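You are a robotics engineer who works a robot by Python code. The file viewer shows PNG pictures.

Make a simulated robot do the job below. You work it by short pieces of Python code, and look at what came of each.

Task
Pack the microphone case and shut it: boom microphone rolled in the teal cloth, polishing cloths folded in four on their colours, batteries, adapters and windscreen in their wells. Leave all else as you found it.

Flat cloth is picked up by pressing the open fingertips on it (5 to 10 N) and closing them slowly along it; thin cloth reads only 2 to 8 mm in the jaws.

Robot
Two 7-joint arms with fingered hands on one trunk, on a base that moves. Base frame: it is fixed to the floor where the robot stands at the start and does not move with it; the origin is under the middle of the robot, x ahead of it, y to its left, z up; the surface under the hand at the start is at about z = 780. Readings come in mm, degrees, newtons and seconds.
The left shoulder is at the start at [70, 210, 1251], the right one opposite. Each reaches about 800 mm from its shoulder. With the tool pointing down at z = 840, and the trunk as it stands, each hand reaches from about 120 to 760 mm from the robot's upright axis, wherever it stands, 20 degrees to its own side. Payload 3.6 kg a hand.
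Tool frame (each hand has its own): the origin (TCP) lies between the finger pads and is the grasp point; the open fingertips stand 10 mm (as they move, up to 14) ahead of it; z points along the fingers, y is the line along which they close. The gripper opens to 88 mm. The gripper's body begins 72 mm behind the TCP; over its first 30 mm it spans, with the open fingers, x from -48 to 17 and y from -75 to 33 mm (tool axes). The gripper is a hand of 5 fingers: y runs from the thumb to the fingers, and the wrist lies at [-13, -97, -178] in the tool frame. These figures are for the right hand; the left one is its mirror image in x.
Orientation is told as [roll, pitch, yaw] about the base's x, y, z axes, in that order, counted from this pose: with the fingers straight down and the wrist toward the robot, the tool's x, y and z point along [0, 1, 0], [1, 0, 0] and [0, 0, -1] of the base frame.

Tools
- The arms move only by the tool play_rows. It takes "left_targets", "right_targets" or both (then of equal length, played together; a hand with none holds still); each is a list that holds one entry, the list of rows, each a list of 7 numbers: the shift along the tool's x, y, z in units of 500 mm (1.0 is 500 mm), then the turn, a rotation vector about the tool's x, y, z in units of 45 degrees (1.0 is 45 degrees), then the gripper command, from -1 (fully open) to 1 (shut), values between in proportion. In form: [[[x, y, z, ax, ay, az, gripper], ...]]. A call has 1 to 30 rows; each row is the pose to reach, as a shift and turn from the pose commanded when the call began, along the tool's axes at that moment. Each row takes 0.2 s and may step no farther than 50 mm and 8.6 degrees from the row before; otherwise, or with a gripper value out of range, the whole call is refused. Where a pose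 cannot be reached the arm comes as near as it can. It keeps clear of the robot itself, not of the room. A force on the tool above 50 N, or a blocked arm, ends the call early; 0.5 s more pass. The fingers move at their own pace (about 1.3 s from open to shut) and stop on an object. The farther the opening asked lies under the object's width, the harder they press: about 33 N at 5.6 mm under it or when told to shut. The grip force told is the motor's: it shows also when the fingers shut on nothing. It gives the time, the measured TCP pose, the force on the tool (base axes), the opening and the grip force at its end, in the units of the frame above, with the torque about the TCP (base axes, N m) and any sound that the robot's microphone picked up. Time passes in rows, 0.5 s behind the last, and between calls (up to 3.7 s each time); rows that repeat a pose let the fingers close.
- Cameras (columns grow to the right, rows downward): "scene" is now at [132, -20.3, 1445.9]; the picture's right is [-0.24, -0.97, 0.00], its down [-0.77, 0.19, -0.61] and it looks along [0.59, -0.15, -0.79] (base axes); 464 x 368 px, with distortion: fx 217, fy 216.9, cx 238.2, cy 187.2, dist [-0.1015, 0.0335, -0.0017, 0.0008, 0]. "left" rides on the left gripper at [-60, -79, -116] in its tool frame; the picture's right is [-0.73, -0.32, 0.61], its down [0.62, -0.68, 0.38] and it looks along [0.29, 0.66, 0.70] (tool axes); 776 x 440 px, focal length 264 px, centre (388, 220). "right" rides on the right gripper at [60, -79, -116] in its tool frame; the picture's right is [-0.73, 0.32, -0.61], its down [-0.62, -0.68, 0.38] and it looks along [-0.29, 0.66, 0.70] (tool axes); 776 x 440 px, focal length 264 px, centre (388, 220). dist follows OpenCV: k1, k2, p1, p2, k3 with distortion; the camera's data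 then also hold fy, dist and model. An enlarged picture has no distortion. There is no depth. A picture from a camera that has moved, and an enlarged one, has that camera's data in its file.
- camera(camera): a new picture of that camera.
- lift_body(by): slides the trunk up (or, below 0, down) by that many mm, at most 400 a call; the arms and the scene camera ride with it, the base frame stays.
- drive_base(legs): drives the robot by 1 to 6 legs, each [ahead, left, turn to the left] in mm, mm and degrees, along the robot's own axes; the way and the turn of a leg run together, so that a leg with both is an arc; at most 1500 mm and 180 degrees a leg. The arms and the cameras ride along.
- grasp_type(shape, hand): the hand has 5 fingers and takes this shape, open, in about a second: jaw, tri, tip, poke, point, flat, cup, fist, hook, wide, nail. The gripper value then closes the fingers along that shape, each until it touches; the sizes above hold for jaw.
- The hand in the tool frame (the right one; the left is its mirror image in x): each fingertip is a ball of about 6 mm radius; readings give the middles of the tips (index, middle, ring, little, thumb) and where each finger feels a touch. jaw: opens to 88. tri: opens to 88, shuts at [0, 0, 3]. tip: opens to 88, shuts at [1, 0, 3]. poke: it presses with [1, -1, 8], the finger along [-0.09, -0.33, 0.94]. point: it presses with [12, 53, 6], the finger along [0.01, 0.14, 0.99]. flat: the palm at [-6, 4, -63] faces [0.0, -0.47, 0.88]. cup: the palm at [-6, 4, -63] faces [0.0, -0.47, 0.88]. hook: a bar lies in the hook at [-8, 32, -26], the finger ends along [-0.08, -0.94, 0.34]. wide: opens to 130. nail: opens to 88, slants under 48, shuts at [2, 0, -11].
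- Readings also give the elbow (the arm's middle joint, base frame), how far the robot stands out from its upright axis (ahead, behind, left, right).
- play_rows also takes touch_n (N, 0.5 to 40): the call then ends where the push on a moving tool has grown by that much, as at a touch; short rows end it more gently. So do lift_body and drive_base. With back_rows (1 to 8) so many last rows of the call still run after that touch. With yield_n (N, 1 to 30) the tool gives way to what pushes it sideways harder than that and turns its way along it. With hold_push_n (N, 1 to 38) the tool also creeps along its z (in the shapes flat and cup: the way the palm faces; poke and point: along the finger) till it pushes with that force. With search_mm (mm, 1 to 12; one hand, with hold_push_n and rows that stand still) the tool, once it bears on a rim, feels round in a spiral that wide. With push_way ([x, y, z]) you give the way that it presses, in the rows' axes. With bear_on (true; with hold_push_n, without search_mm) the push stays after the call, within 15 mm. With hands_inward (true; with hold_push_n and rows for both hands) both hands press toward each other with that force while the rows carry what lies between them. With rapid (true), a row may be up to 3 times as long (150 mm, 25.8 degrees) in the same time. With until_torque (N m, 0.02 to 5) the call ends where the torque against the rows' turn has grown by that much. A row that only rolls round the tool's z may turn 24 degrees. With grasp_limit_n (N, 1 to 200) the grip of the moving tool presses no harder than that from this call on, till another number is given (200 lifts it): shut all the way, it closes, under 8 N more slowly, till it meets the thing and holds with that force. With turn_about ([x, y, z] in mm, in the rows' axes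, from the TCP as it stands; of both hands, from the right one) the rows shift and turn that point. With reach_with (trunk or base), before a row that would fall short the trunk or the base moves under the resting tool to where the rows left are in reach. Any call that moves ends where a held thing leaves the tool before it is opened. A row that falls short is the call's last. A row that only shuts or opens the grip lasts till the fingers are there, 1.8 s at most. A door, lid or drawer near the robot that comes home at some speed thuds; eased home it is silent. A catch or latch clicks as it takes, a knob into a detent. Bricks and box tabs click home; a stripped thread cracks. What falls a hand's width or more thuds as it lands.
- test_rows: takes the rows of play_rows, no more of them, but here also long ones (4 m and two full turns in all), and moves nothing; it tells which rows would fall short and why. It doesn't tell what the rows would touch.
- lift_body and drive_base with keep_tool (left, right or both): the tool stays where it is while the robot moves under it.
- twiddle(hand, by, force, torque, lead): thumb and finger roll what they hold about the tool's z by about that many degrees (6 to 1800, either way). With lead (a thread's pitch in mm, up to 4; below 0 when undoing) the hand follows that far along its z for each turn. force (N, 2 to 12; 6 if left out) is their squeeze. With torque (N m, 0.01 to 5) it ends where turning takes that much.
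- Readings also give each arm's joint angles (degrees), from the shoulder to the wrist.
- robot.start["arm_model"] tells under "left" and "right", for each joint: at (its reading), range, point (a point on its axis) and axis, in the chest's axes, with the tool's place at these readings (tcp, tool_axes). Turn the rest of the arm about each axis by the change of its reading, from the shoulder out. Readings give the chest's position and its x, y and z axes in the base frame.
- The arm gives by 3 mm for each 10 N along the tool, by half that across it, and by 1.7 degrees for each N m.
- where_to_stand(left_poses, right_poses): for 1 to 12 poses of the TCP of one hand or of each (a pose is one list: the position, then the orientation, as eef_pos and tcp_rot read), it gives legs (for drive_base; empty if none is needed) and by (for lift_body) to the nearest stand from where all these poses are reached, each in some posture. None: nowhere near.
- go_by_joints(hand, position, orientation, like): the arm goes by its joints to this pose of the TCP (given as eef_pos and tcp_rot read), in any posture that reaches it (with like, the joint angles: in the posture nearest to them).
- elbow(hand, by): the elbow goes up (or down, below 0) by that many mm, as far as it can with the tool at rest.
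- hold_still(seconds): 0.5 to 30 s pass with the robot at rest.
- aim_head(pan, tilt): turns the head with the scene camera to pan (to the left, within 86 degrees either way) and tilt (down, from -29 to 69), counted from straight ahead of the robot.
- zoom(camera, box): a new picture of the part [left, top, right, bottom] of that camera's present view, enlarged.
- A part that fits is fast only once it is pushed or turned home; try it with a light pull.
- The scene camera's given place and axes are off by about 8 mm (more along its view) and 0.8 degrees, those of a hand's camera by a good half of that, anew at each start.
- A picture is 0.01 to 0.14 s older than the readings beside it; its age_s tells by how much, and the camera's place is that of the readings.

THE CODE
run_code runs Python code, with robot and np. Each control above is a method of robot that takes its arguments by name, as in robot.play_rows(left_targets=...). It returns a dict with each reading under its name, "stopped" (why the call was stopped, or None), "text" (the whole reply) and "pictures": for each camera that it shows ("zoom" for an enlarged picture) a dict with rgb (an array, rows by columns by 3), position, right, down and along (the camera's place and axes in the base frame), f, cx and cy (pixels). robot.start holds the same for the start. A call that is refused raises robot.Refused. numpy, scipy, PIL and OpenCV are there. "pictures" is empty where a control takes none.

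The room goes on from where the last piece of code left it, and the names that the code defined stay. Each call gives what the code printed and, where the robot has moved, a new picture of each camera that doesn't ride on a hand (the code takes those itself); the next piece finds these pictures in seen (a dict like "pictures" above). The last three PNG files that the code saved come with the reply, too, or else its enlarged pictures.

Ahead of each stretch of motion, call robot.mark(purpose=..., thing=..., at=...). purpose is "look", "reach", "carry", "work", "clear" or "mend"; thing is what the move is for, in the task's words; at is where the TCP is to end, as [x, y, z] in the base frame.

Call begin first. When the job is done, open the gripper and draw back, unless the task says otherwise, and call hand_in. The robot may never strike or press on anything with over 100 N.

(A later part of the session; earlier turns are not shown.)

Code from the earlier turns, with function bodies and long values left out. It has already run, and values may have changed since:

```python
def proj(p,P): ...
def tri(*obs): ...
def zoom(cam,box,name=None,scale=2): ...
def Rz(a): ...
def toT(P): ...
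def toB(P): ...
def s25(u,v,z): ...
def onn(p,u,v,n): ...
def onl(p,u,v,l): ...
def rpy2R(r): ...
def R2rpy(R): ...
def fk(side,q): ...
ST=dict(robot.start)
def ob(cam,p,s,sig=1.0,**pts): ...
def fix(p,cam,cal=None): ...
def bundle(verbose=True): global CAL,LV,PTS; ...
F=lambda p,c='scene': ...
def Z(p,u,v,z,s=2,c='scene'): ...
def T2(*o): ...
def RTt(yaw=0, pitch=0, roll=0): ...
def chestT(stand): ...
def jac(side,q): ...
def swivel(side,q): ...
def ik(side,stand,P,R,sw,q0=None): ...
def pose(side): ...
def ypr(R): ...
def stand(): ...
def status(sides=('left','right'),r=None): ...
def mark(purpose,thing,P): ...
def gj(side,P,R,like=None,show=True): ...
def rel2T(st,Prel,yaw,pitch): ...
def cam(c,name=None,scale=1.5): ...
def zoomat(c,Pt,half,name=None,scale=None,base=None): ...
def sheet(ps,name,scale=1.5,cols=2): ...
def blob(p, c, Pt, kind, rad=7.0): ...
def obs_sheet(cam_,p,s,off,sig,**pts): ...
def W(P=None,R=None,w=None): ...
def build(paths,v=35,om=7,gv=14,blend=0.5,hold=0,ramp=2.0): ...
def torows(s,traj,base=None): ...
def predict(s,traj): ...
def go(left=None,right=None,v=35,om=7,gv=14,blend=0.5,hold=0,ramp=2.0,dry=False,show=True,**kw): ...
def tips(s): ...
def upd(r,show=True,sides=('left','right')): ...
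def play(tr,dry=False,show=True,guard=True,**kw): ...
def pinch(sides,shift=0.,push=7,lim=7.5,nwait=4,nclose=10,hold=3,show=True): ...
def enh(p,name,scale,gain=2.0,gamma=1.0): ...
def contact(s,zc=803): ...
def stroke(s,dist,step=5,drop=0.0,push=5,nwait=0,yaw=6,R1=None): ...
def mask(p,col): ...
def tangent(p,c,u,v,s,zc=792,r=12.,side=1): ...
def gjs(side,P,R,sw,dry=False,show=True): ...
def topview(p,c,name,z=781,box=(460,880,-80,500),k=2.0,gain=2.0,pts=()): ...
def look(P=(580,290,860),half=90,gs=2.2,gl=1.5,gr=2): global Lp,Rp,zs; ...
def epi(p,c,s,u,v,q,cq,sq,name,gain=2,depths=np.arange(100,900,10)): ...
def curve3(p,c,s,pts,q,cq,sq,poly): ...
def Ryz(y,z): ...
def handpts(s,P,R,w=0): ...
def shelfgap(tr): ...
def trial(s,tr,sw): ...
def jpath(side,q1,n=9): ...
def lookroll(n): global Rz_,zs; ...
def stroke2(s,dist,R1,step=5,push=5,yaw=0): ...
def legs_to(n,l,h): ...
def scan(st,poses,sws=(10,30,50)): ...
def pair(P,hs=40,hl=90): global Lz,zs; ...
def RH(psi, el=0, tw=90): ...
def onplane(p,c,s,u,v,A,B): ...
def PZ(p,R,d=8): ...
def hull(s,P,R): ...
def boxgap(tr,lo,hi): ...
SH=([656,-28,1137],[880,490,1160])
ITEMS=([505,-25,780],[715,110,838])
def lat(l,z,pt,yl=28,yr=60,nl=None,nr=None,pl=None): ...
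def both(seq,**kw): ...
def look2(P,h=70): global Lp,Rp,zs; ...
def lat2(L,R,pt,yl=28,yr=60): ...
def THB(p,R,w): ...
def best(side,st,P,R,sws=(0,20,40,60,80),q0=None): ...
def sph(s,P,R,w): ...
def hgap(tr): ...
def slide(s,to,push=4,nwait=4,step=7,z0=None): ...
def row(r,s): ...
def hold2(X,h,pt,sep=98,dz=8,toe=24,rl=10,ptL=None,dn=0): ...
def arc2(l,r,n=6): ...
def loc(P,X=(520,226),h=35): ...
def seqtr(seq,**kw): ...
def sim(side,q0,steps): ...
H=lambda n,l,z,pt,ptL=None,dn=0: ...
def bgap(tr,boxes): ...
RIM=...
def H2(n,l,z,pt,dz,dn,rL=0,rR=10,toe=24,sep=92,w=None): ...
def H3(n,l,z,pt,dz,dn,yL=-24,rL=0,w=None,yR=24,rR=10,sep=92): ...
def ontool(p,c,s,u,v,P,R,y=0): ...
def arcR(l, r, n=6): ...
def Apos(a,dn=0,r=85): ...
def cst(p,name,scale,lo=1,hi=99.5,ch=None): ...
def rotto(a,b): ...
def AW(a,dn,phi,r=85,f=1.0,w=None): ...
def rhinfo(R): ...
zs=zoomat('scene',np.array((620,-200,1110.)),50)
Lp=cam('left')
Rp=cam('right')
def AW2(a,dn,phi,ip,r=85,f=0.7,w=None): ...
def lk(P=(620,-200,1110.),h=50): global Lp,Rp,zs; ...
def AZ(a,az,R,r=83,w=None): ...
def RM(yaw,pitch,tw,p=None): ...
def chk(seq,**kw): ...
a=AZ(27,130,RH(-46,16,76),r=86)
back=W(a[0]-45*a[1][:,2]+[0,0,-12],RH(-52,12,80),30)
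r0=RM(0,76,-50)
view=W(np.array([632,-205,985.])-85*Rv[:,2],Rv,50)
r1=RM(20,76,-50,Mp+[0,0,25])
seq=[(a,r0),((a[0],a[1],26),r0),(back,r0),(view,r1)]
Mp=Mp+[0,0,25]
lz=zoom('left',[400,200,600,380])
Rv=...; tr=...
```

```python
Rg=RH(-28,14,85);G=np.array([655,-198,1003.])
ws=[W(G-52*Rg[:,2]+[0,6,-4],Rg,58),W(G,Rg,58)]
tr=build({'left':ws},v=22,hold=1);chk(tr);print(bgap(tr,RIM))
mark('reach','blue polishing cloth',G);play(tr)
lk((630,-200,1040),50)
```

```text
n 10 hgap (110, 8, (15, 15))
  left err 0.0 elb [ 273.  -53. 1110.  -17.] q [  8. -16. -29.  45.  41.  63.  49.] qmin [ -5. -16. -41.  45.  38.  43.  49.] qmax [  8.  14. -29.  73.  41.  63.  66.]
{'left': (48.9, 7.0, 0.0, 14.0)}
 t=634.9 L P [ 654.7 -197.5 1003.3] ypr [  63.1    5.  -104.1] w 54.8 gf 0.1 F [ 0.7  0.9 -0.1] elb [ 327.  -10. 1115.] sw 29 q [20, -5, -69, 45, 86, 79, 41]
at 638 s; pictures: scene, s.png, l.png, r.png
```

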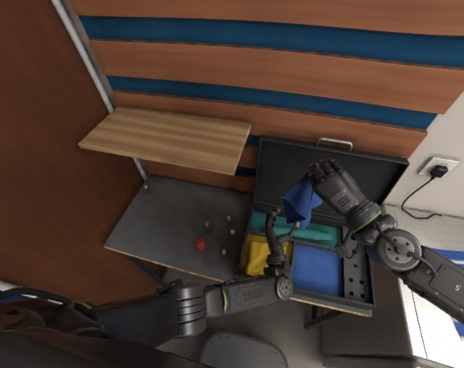

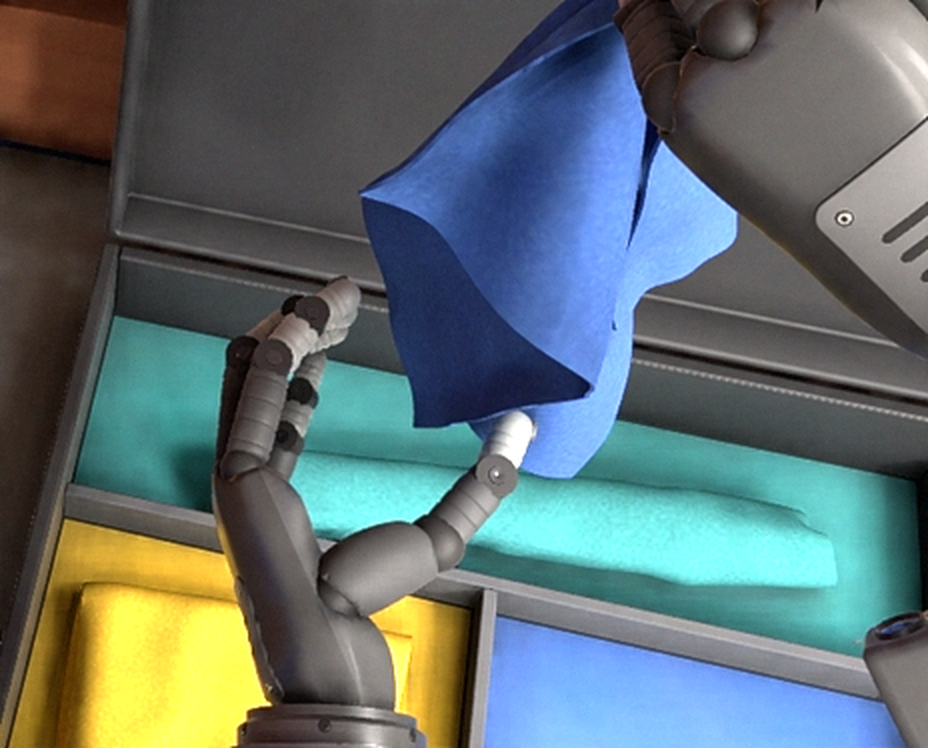

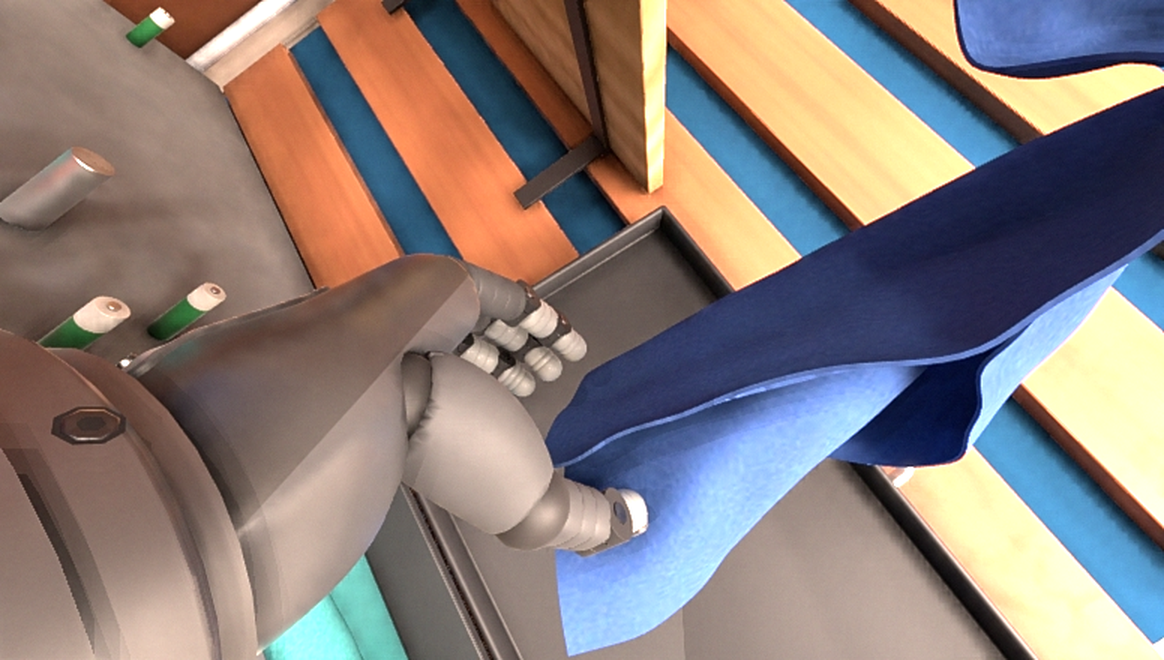

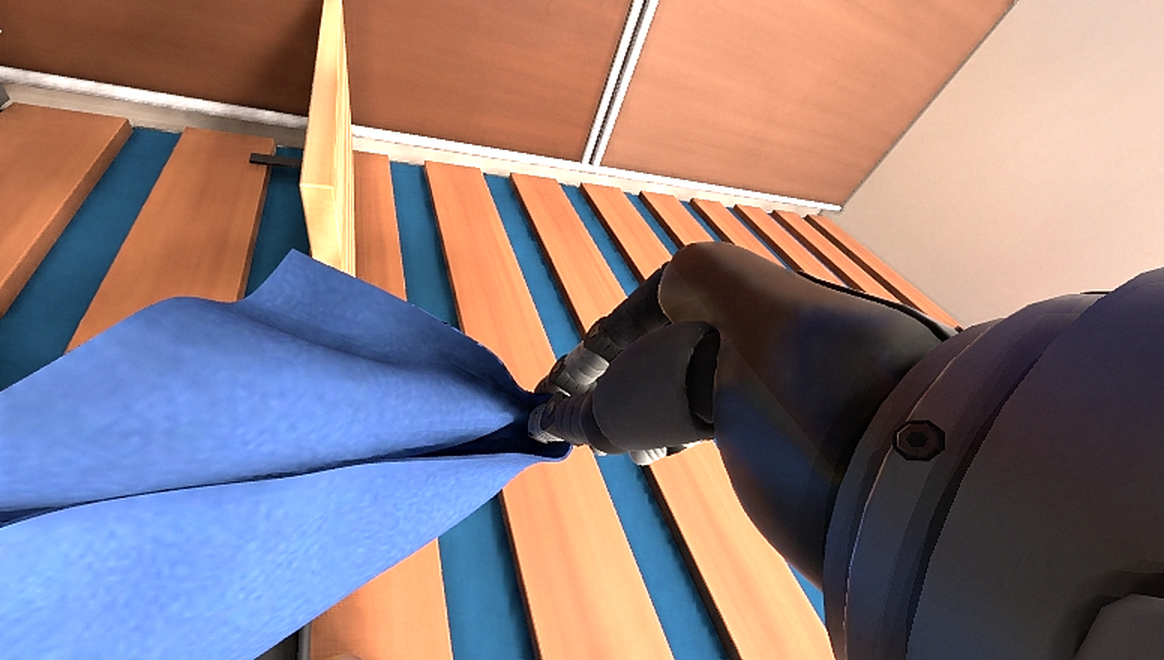

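```python
G2=np.array([622,-170,1003.]);off=G2-np.array([662,-219,995.]);M2=Mp+off
Rg=RH(-28,12,85)
seq=[(W(G2+[-4,-14,0],Rg,75),RM(20,76,-50,M2+[44,-35,-4])),(W(G2+[-6,0,0],Rg,88),RM(20,76,-50,M2+[42,-4,0])),(W(G2,Rg,88),RM(20,76,-50,M2))]
tr=chk(seq,v=20,hold=2);print(M2)
mark('reach','blue polishing cloth',G2);play(tr);Mp=M2
lk((600,-170,1040),50)
```

```text
n 10 hgap (106, 7, (15, 15))
  left err 0.0 elb [ 296.   41. 1100.   27.] q [ 14.   4. -69.  62.  87.  79.  33.] qmin [ 14.  -4. -69.  48.  86.  79.  33.] qmax [ 19.   4. -69.  62.  87.  80.  40.]
  right err 0.0 elb [ 363. -586. 1234.   70.] q [ 42.  48. -74. 134. -49. -31.  49.] qmin [ 33.  47. -74. 126. -64. -31.  49.] qmax [ 43.  53. -60. 134. -49. -17.  67.]
[ 598.  -166.3 1247.2]
  extra {'left_mean force': [0.16, -0.61, -0.07], 'right_mean force': [-0.21, -0.06, 0.03]}
 t=639.9 L P [ 623.1 -169.6 1004.3] ypr [  62.9    4.7 -102. ] w 87.6 gf 0.0 F [ 0.2 -0.5  0.1] elb [ 274.   33. 1095.] sw 16 q [9, 2, -59, 62, 76, 73, 34]
 t=639.9 R P [ 595.  -165.7 1248. ] ypr [ 98.4  38.3 -71.8] w 0.1 gf 9.8 F [ 0.2 -0.3 -0.3] elb [ 366. -584. 1234.] sw 70 q [42, 48, -74, 134, -48, -31, 48]
at 643 s; pictures: scene, s.png, l.png, r.png
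```

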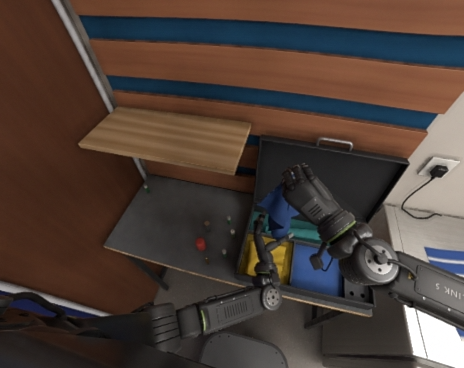

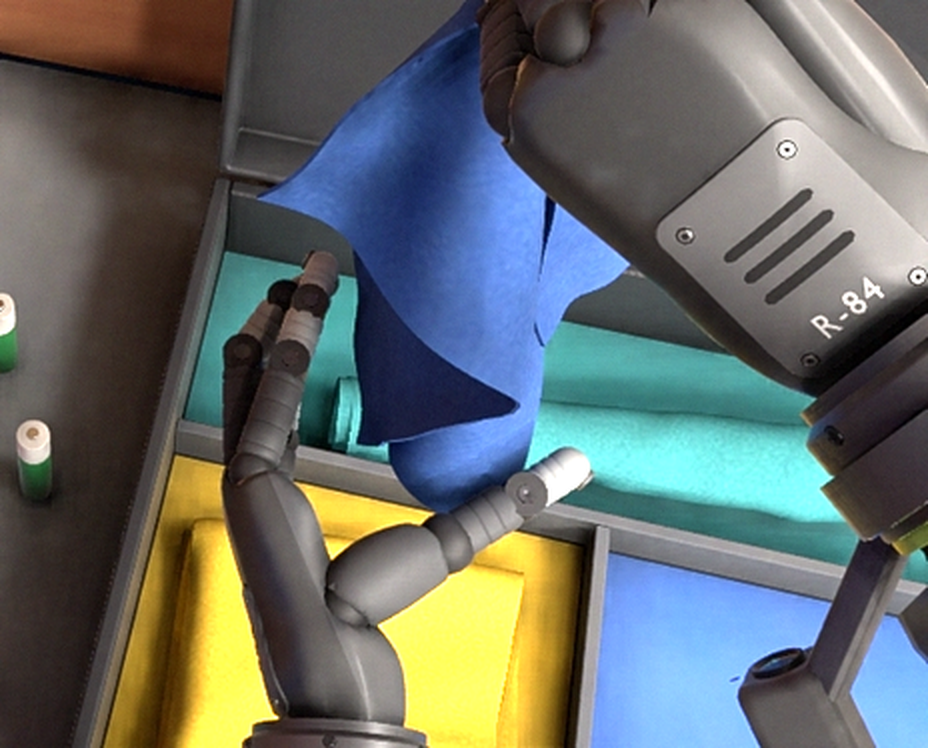

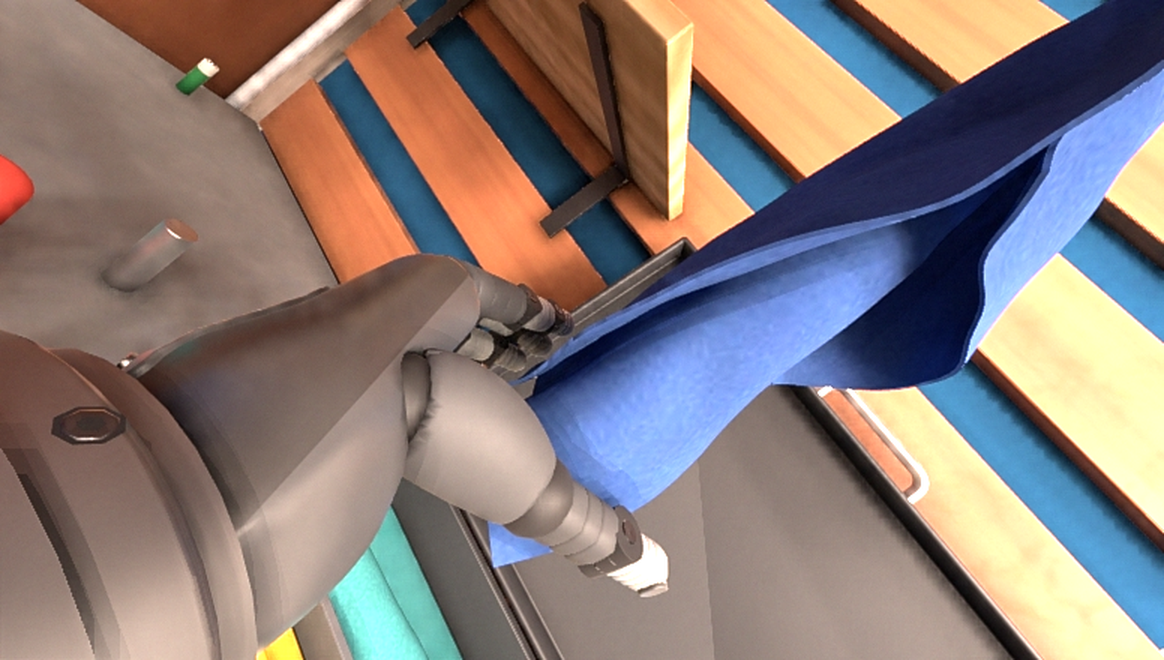

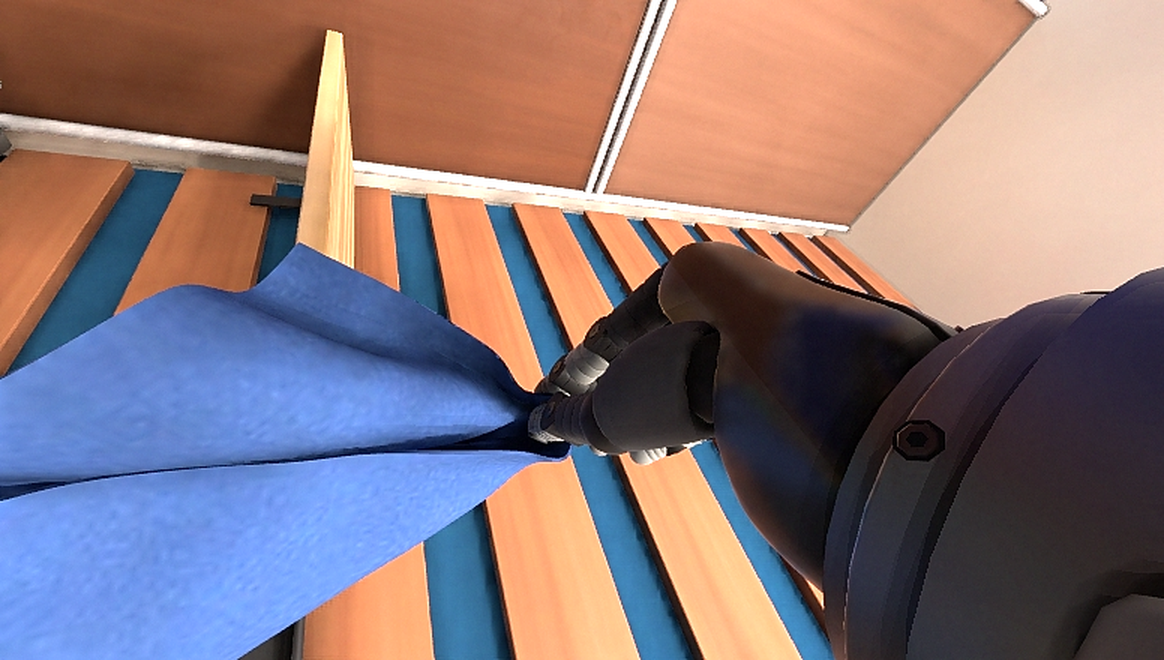

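```python
M3=Mp+[-12,0,3]
seq=[(W(G2,Rg,80),RM(20,76,-50,Mp+[-8,0,2])),(W(G2,Rg,40),RM(20,76,-50,M3)),(W(G2,Rg,0),RM(20,76,-50,M3))]
tr=seqtr(seq,v=20,hold=2)
mark('reach','blue polishing cloth',G2);play(tr);Mp=M3
lk((600,-170,1040),50)
```

```text
extra {'left_mean force': [0.07, 0.04, 0.0], 'right_mean force': [0.03, 0.08, -0.09]}
 t=647.0 L P [ 620.6 -169.2 1002.2] ypr [  62.9    4.7 -101.9] w 9.9 gf 9.7 F [-0.1 -0.1  0. ] elb [ 273.   29. 1097.] sw 15 q [9, 2, -59, 62, 76, 73, 35]
 t=647.0 R P [ 581.1 -166.6 1252.3] ypr [ 98.4  38.3 -71.8] w 0.1 gf 10.1 F [ 0.9  0.1 -0.1] elb [ 364. -592. 1234.] sw 70 q [41, 49, -74, 136, -48, -32, 46]
at 648 s; pictures: scene, s.png, l.png, r.png
```

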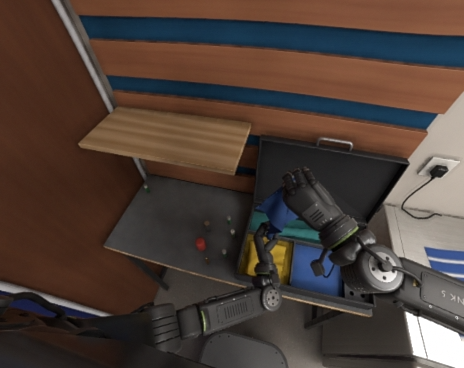

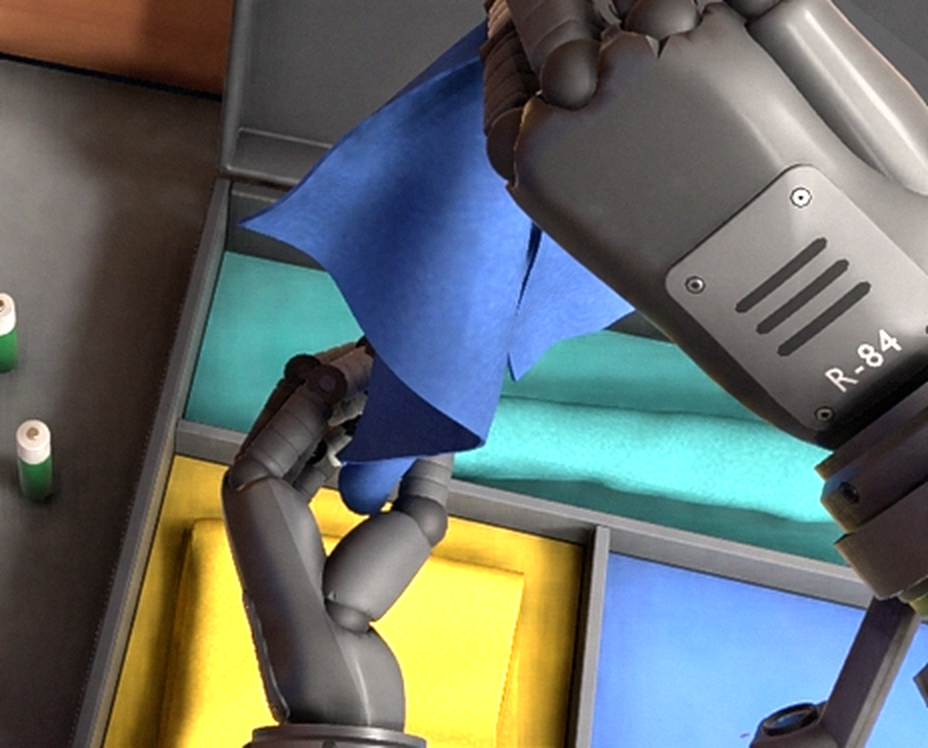

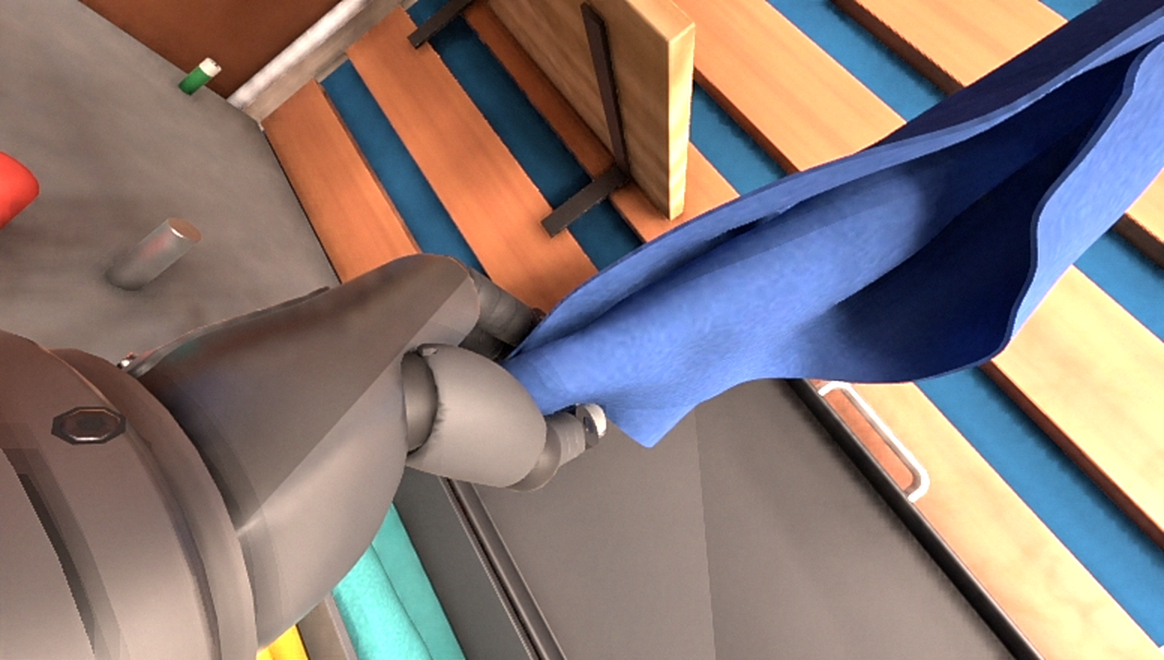

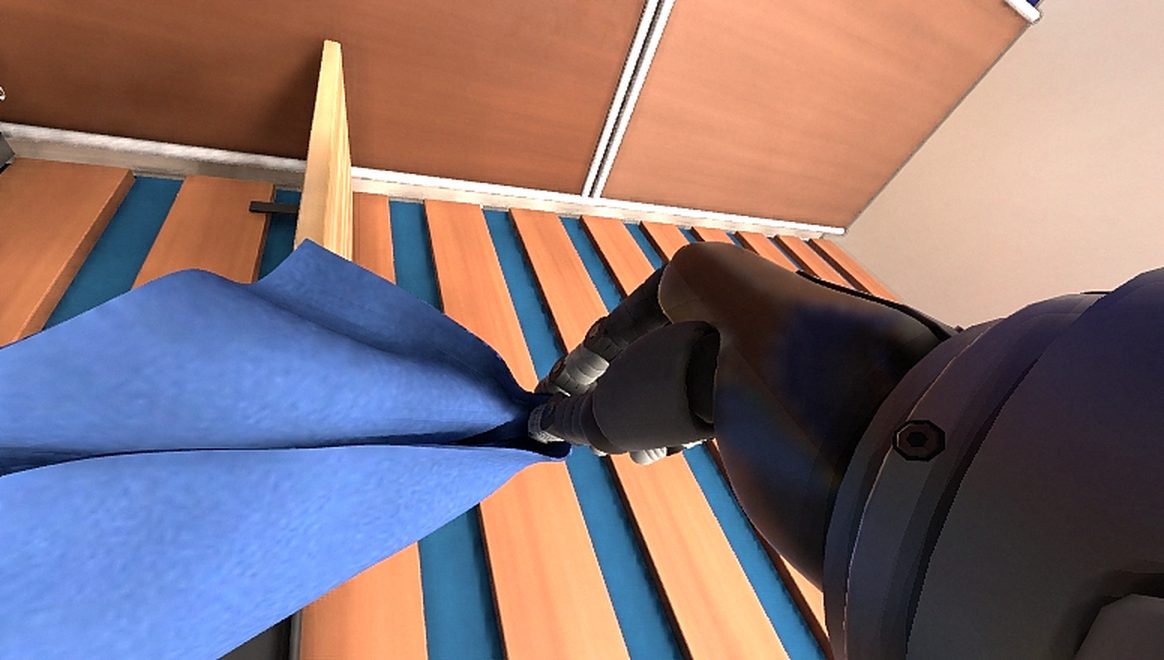

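```python
PL,RL=pose('left');N0=PL+4*RL[:,2];print(N0,np.linalg.norm(N0-Mp))
def NZ(M,a,az,R,r=240,w=None):
    p=np.array(M,float)+r*np.array([np.sin(np.radians(a))*np.cos(np.radians(az)),np.sin(np.radians(a))*np.sin(np.radians(az)),-np.cos(np.radians(a))])
    x=PZ(p,R,4);return (x[0],x[1],w)
Ma=Mp.copy();Mb=np.array([575,-345,1205.])
seq=[]
for t,a,az,R in [(0.25,24,45,RH(-34,8,72)),(0.5,45,62,RH(-42,2,58)),(0.75,66,70,RH(-48,-4,46)),(1,86,74,RH(-54,-10,36))]:
    M=Ma+(Mb-Ma)*t;seq.append((NZ(M,a,az,R),RM(20+8*t,76,-50,M)));print(seq[-1][0][0].round())
tr=chk(seq,v=30,hold=2);print(bgap(tr,RIM+[SH]))
```

```text
[ 624. -171. 1003.] 250.13353927153466
[ 649. -140. 1019.]
[ 657. -103. 1058.]
[ 650.  -91. 1119.]
[ 639. -112. 1189.]
n 13 hgap (113, 0, (15, 15))
  left err 0.0 elb [ 301.  239. 1174.   60.] q [ 18.  43. -54. 113.  83.  31.  -8.] qmin [  9.   3. -59.  63.  73.  31.  -8.] qmax [ 18.  43. -54. 113.  83.  72.  33.]
  right err 0.0 elb [ 250. -675. 1340.  104.] q [  27.   82.  -66.  124. -134.  -37.  144.] qmin [  22.   51.  -73.  124. -134.  -37.   48.] qmax [ 40.  82. -55. 136. -49. -18. 144.]
{'left': (0.1, 7.0, 6.0, 7.0), 'right': (172.4, 0.0, 6.0, 0.0)}
at 648 s; pictures: none, as the robot has not moved
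```

```python
Mb=np.array([565,-375,1195.])
seq=[]
for t,a,az,R,yw in [(0.33,24,55,RH(-34,8,72),14),(0.66,45,72,RH(-42,2,58),8),(0.92,66,76,RH(-48,-4,46),4),(1,86,76,RH(-54,-10,36),4)]:
    M=Ma+(Mb-Ma)*t;seq.append((NZ(M,a,az,R),RM(yw,76,-50,M)));print(seq[-1][0][0].round())
tr=chk(seq,v=30,hold=2);print(bgap(tr,RIM+[SH]))
print([round(np.linalg.norm(a[0]+4*a[1][:,2]-b[0]-4*b[1][:,2])) for a,b in zip(tr['left'],tr['right'])])
```

```text
[ 632. -153. 1012.]
[ 622. -140. 1044.]
[ 617. -143. 1102.]
[ 621. -140. 1179.]
n 14 hgap (113, 0, (15, 15))
  left err 0.0 elb [ 294.  221. 1157.   54.] q [ 16.  39. -55. 113.  83.  32. -14.] qmin [  9.   3. -61.  63.  71.  32. -14.] qmax [ 16.  39. -55. 113.  83.  72.  33.]
  right err 0.0 elb [ 237. -676. 1339.  109.] q [ 16.  83. -66. 135. -93. -47.  95.] qmin [ 16.  51. -74. 135. -93. -47.  48.] qmax [ 40.  83. -65. 139. -49. -32.  95.]
{'left': (44.9, 10.0, 6.0, 9.0), 'right': (173.4, 0.0, 6.0, 0.0)}
[248, 243, 239, 237, 235, 237, 236, 237, 237, 237, 239, 240, 240, 240]
at 648 s; pictures: none, as the robot has not moved
```

```python
mark('work','blue polishing cloth',seq[-1][0][0]);play(tr);status();Mp=Mb.copy()
lk((590,-260,1140),80)
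```

```text
extra {'left_mean force': [-0.51, -0.36, 0.28], 'right_mean force': [0.14, 0.27, -0.03]}
 t=650.6 L P [ 620.  -141.4 1179.6] ypr [ 22.4  53.2 -72.8] w 6.4 gf 10.2 F [ 0.6 -0.5  0. ] elb [ 293.  218. 1154.] sw 54 q [15, 39, -55, 114, 82, 32, -15]
 t=650.6 R P [ 561.7 -374.9 1193.9] ypr [ 82.5  39.1 -71.9] w 0.1 gf 9.5 F [-0.8  0.2  0.1] elb [ 240. -678. 1340.] sw 109 q [17, 83, -67, 134, -94, -47, 95]
 t=650.6 L P [ 620.  -141.4 1179.6] ypr [ 22.4  53.2 -72.8] w 6.4 gf 10.2 F [ 0.6 -0.5  0. ] elb [ 293.  218. 1154.] sw 54 q [15, 39, -55, 114, 82, 32, -15]
 t=650.6 R P [ 561.7 -374.9 1193.9] ypr [ 82.5  39.1 -71.9] w 0.1 gf 9.5 F [-0.8  0.2  0.1] elb [ 240. -678. 1340.] sw 109 q [17, 83, -67, 134, -94, -47, 95]
at 651 s; pictures: scene, s.png, l.png, r.png
```

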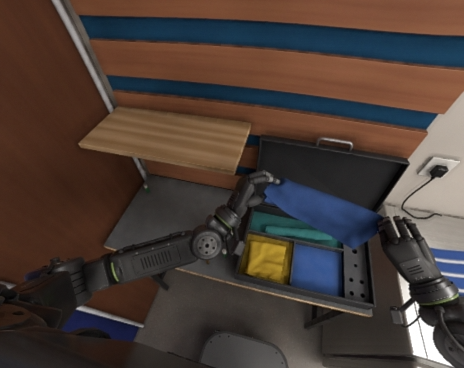

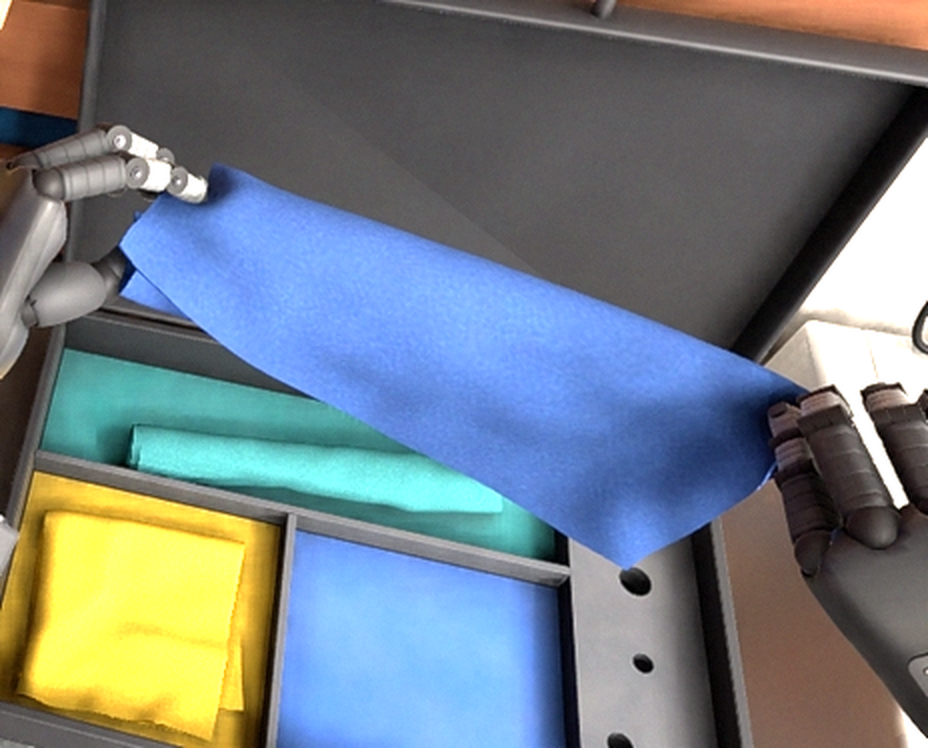

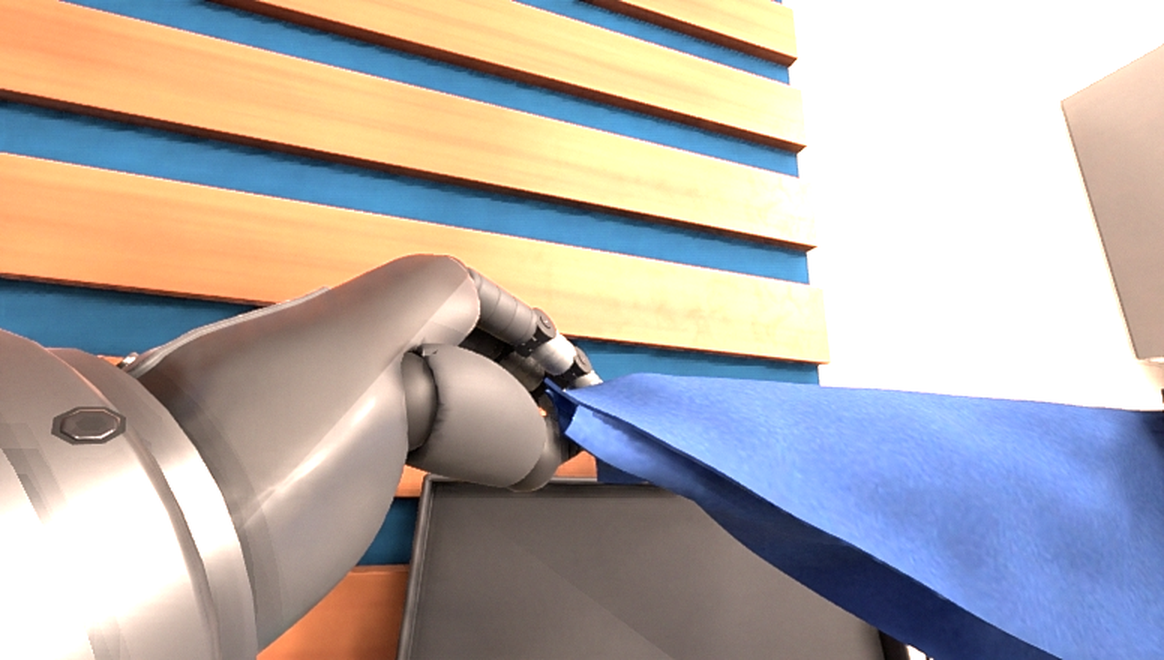

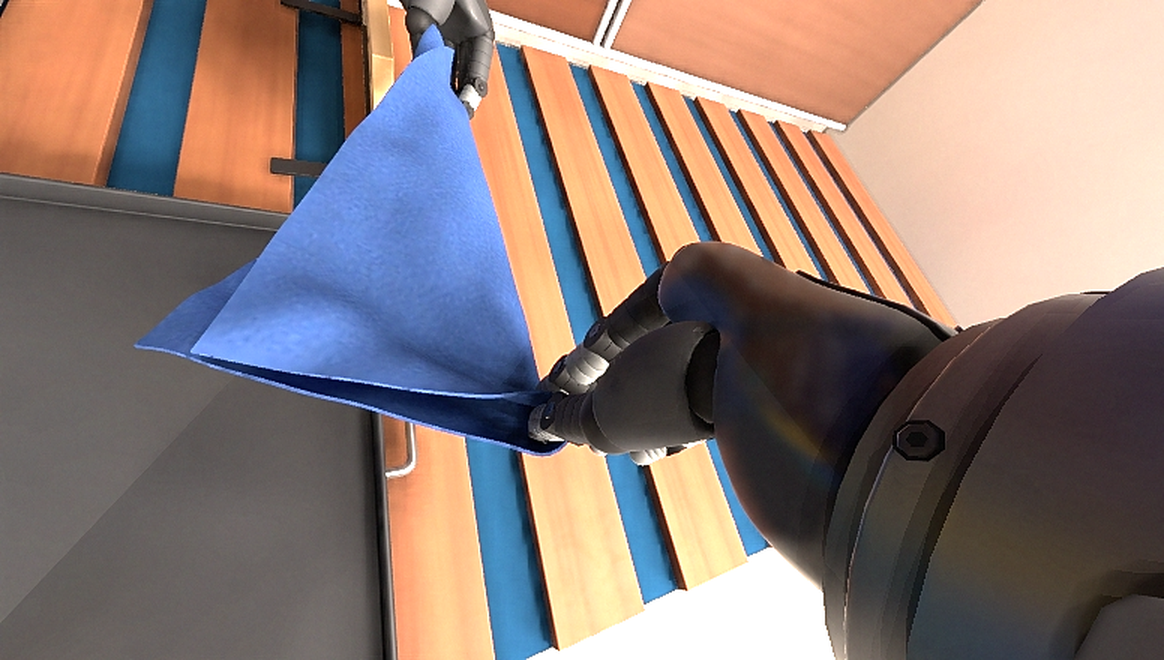

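```python
keys=[((570,-320,1215),60,62,RH(-52,0,52),4,-60),((578,-250,1230),38,35,RH(-52,6,70),2,-72),((585,-195,1238),26,-5,RH(-50,10,82),0,-84),((590,-160,1240),22,-42,RH(-48,10,85),0,-95)]
seq=[(NZ(M,a,az,R,r=241),RM(yw,76,tw,np.array(M,float))) for M,a,az,R,yw,tw in keys]
tr=chk(seq,v=26,hold=2);print(bgap(tr,RIM+[SH]))
print([round(np.linalg.norm(a[0]+4*a[1][:,2]-b[0]-4*b[1][:,2])) for a,b in zip(tr['left'],tr['right'])])
print(predict('right',tr['right'])[::3].round())
```

```text
n 15 hgap (138, 12, (15, 15))
  left err 0.0 elb [ 310.   53. 1105.   30.] q [ 17.   6. -64.  64.  77.  55.  40.] qmin [ 16.   6. -65.  61.  70.  33. -12.] qmax [ 23.  38. -55. 112.  81.  55.  44.]
  right err 8.1 elb [ 425. -541. 1253.   69.] q [ 55.  38. -79. 141.  -3. -65. -18.] qmin [ 17.  38. -79. 135. -92. -65. -18.] qmax [ 55.  83. -64. 144.  -3. -35.  94.]
{'left': (24.1, 2.0, 6.0, 9.0), 'right': (151.7, 12.0, 6.0, 5.0)}
[235, 232, 231, 234, 237, 234, 234, 237, 236, 238, 239, 240, 241, 241, 241]
[[ 238. -676. 1336.  108.    0.   17.   83.  -66.  135.  -92.  -46.   94.]
 [ 249. -671. 1320.   98.    0.   20.   79.  -64.  140.  -79.  -38.   74.]
 [ 289. -646. 1274.   81.    5.   29.   67.  -66.  144.  -47.  -36.   33.]
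 [ 371. -587. 1242.   69.    5.   44.   49.  -75.  144.  -17.  -53.   -4.]
 [ 425. -541. 1253.   69.    0.   55.   38.  -79.  141.   -3.  -65.  -18.]]
at 651 s; pictures: none, as the robot has not moved
```

```python
keys=[((585,-335,1205),60,66,RH(-52,0,52),4,82,-58),((598,-265,1218),38,40,RH(-54,6,70),2,88,-70),((602,-205,1226),25,-5,RH(-52,10,82),0,92,-84),((605,-165,1228),21,-44,RH(-50,10,85),0,94,-95)]
seq=[(NZ(M,a,az,R,r=241),RM(yw,pt,tw,np.array(M,float))) for M,a,az,R,yw,pt,tw in keys]
tr=chk(seq,v=26,hold=2);print(bgap(tr,RIM+[SH]))
print([round(np.linalg.norm(a[0]+4*a[1][:,2]-b[0]-4*b[1][:,2])) for a,b in zip(tr['left'],tr['right'])])
print(predict('right',tr['right'])[::3].round());print([s[0][0].round() for s in seq])
```

```text
n 15 hgap (102, 12, (15, 15))
  left err 0.0 elb [ 323.   42. 1110.   34.] q [ 19.   4. -66.  57.  74.  56.  46.] qmin [ 16.   4. -67.  51.  69.  33. -12.] qmax [ 26.  38. -56. 112.  81.  56.  51.]
  right err 0.0 elb [ 388. -549. 1216.   65.] q [ 44.  40. -81. 134. -34. -52. -16.] qmin [ 17.  40. -81. 134. -93. -52. -16.] qmax [ 44.  82. -64. 136. -34. -35.  94.]
{'left': (27.0, 2.0, 6.0, 9.0), 'right': (136.1, 12.0, 6.0, 5.0)}
[236, 233, 232, 234, 237, 234, 234, 237, 235, 237, 239, 240, 241, 241, 241]
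[[ 239. -675. 1335.  108.    0.   17.   82.  -66.  135.  -93.  -47.   94.]
 [ 251. -668. 1311.   99.    0.   19.   77.  -65.  134.  -90.  -42.   84.]
 [ 278. -644. 1263.   83.    0.   23.   66.  -65.  135.  -76.  -36.   53.]
 [ 337. -594. 1221.   68.    0.   34.   50.  -73.  136.  -48.  -41.    7.]
 [ 388. -549. 1216.   65.    0.   44.   40.  -81.  134.  -34.  -52.  -16.]]
[array([ 667., -141., 1084.]), array([ 709., -166., 1028.]), array([ 701., -211., 1007.]), array([ 665., -222., 1002.])]
at 651 s; pictures: none, as the robot has not moved
```

```python
mark('work','blue polishing cloth',seq[-1][0][0]);play(tr);status();Mp=np.array(keys[-1][0],float)
lk((600,-165,1110),62)
```

```text
extra {'left_mean force': [-0.73, 0.29, 0.43], 'right_mean force': [0.37, 0.06, -0.41]}
 t=654.1 L P [ 667.  -222.8 1002.4] ypr [  41.     4.9 -100.1] w 6.4 gf 9.5 F [-1.2 -0.3 -0.1] elb [ 327.   39. 1108.] sw 34 q [20, 4, -66, 56, 74, 56, 47]
 t=654.1 R P [ 602.2 -164.5 1227.9] ypr [ 89.7  -5.1 -94. ] w 0.1 gf 10.1 F [ 0.8 -0.6 -0.9] elb [ 397. -550. 1220.] sw 67 q [46, 40, -83, 134, -34, -53, -15]
 t=654.1 L P [ 667.  -222.8 1002.4] ypr [  41.     4.9 -100.1] w 6.4 gf 9.5 F [-1.2 -0.3 -0.1] elb [ 327.   39. 1108.] sw 34 q [20, 4, -66, 56, 74, 56, 47]
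 t=654.1 R P [ 602.2 -164.5 1227.9] ypr [ 89.7  -5.1 -94. ] w 0.1 gf 10.1 F [ 0.8 -0.6 -0.9] elb [ 397. -550. 1220.] sw 67 q [46, 40, -83, 134, -34, -53, -15]
at 655 s; pictures: scene, s.png, l.png, r.png
```

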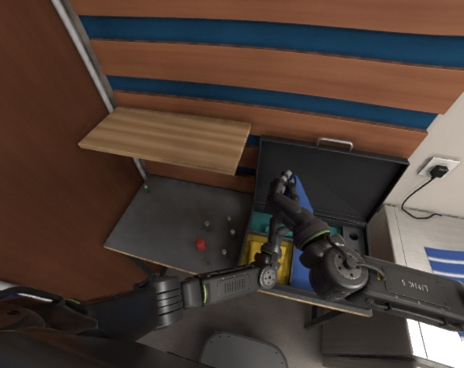

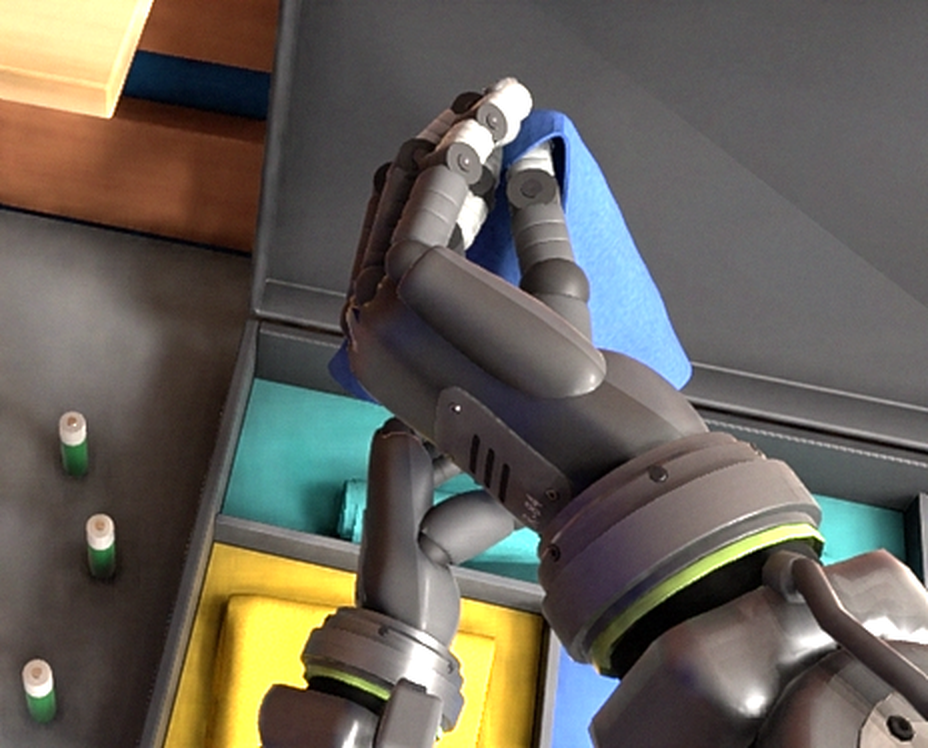

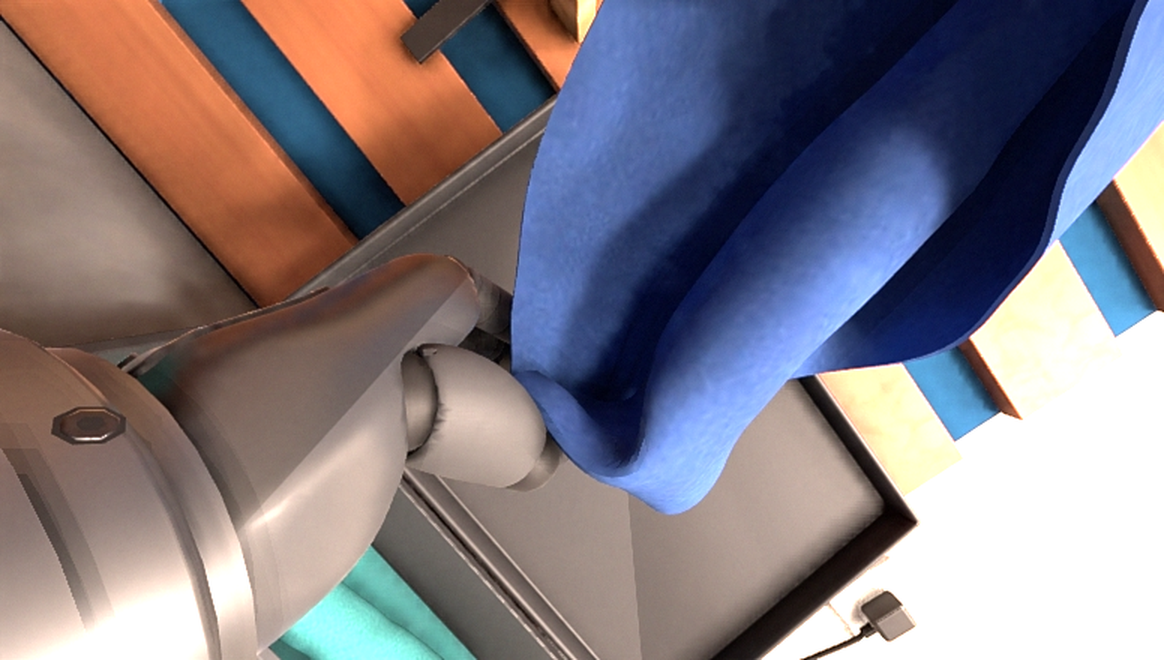

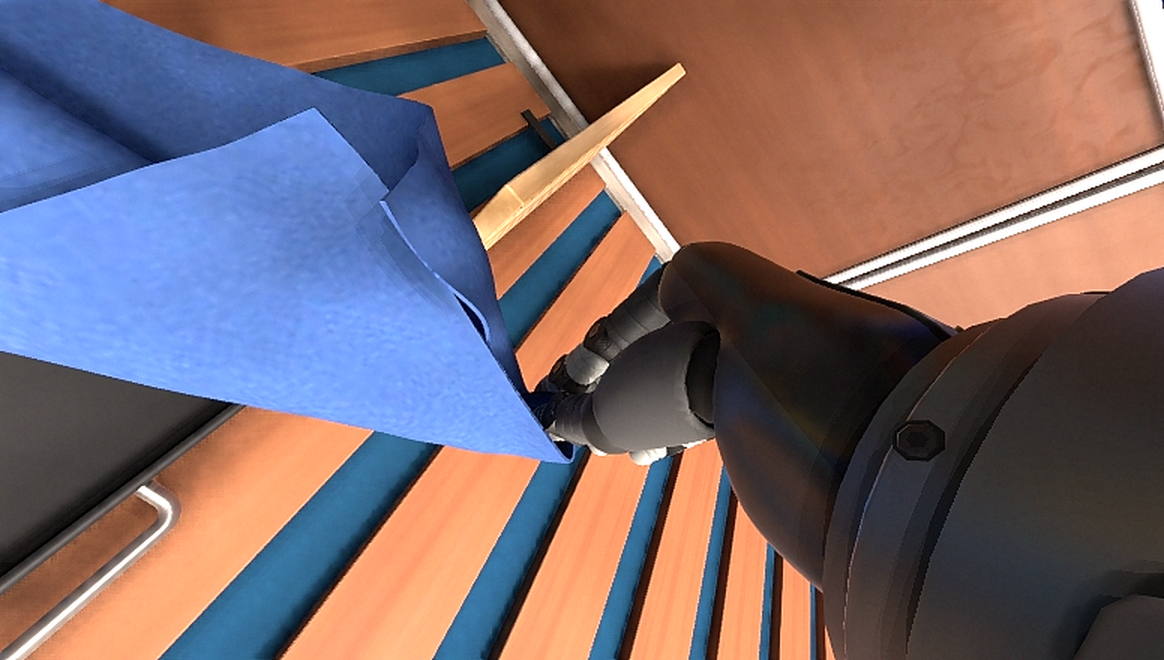

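```python
print([k for k in ST.keys()]);print(stand());print(RIM,ITEMS)
print(ST['text'][-900:])
```

```text
['stopped', 'text', 'time_s', 'left_eef_pos', 'left_tcp_rot', 'left_wrist_force', 'left_torque', 'left_gripper_width', 'left_finger_force', 'left_shape', 'left_fingertips', 'left_joint angles', 'left_elbow', 'right_eef_pos', 'right_tcp_rot', 'right_wrist_force', 'right_torque', 'right_gripper_width', 'right_finger_force', 'right_shape', 'right_fingertips', 'right_joint angles', 'right_elbow', 'trunk travel left (down, up)', 'robot x, y, heading', 'stands out', 'chest position', 'chest axes', 'head pan, tilt', 'pictures', 'arm_model', "left joints allow a turn about the tool's z of", 'stopped in row 7 (left hand)', 'left_mean force', 'right_mean force', 'stopped in row 6 (left hand)', "right joints allow a turn about the tool's z of", 'stopped in row 3 (right hand)', 'stopped in row 3 (left hand)', 'stopped in row 5 (left hand)']
(np.float64(139.30342147931466), np.float64(-164.83933621607562), -0.10000000000000142, 1396.0)
[((488, -525, 780), (499, -62, 838)), ((488, -73, 780), (790, -62, 838)), ((488, -525, 780), (790, -513, 838)), ((498, -258, 780), (675, -250, 813)), ((670, -440, 780), (680, -70, 813)), ((498, -515, 780), (780, -435, 813))] ([505, -25, 780], [715, 110, 838])
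2.0, -67.4, 1108.3]
right_eef_pos: [517.7, -348.9, 1227.9]
right_tcp_rot: [-94.0, 5.1, 71.0]
right_wrist_force: [0.6, -0.8, -0.9]
right_mean force: [0.37, 0.06, -0.41]
right_torque: [0.02, 0.01, -0.02]
right_gripper_width: 0.1
right_finger_force: 10.1
right_shape: jaw
right_fingertips: [[4.4, 3.7, 3.6], [-8.8, 1.3, 4.7], [-23.7, -1.1, -0.5], [-36.8, 0.2, -9.8], [0.2, -7.6, 4.0]]
right_joint angles: [45.6, 39.8, -82.7, 134.1, -34.5, -53.0, -15.3]
right_elbow: [199.6, -648.7, 1220.2]
left joints allow a turn about the tool's z of: [20.0, -190.0]
right joints allow a turn about the tool's z of: [150.0, -40.0]
trunk travel left (down, up): [-932.0, 8.0]
robot x, y, heading: [79.1, -200.8, -18.8]
stands out: [548.0, 267.0, 282.0, 450.0]
chest position: [84.1, -202.2, 1396.0]
chest axes: [[0.9468, -0.3217, -0.0022], [0.3217, 0.9468, 0.0007], [0.0019, -0.0013, 1.0]]
head pan, tilt: [14.0, 51.9]
at 655 s; pictures: none, as the robot has not moved
```

```python
sc=cam('scene');enh(sc,'s.png',2,1.5)
for z in (800,850,900): print(z,[Z(sc,u,v,z,1).round() for u,v in [(385,207),(420,337),(463,337)]])
print(Z(sc,372,316,780,1),Z(sc,322,345,0,1),Z(sc,232,333,450,1))
```

```text
800 [array([ 927., -628.,  800.]), array([ 444., -664.,  800.]), array([ 476., -789.,  800.])]
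850 [array([ 886., -597.,  850.]), array([ 434., -630.,  850.]), array([ 464., -747.,  850.])]
900 [array([ 845., -565.,  900.]), array([ 424., -597.,  900.]), array([ 452., -705.,  900.])]
[ 475.7 -535.2  780. ] [ 427.5 -607.2    0. ] [340.2 -81.7 450. ]
at 655 s; pictures: s.png
```

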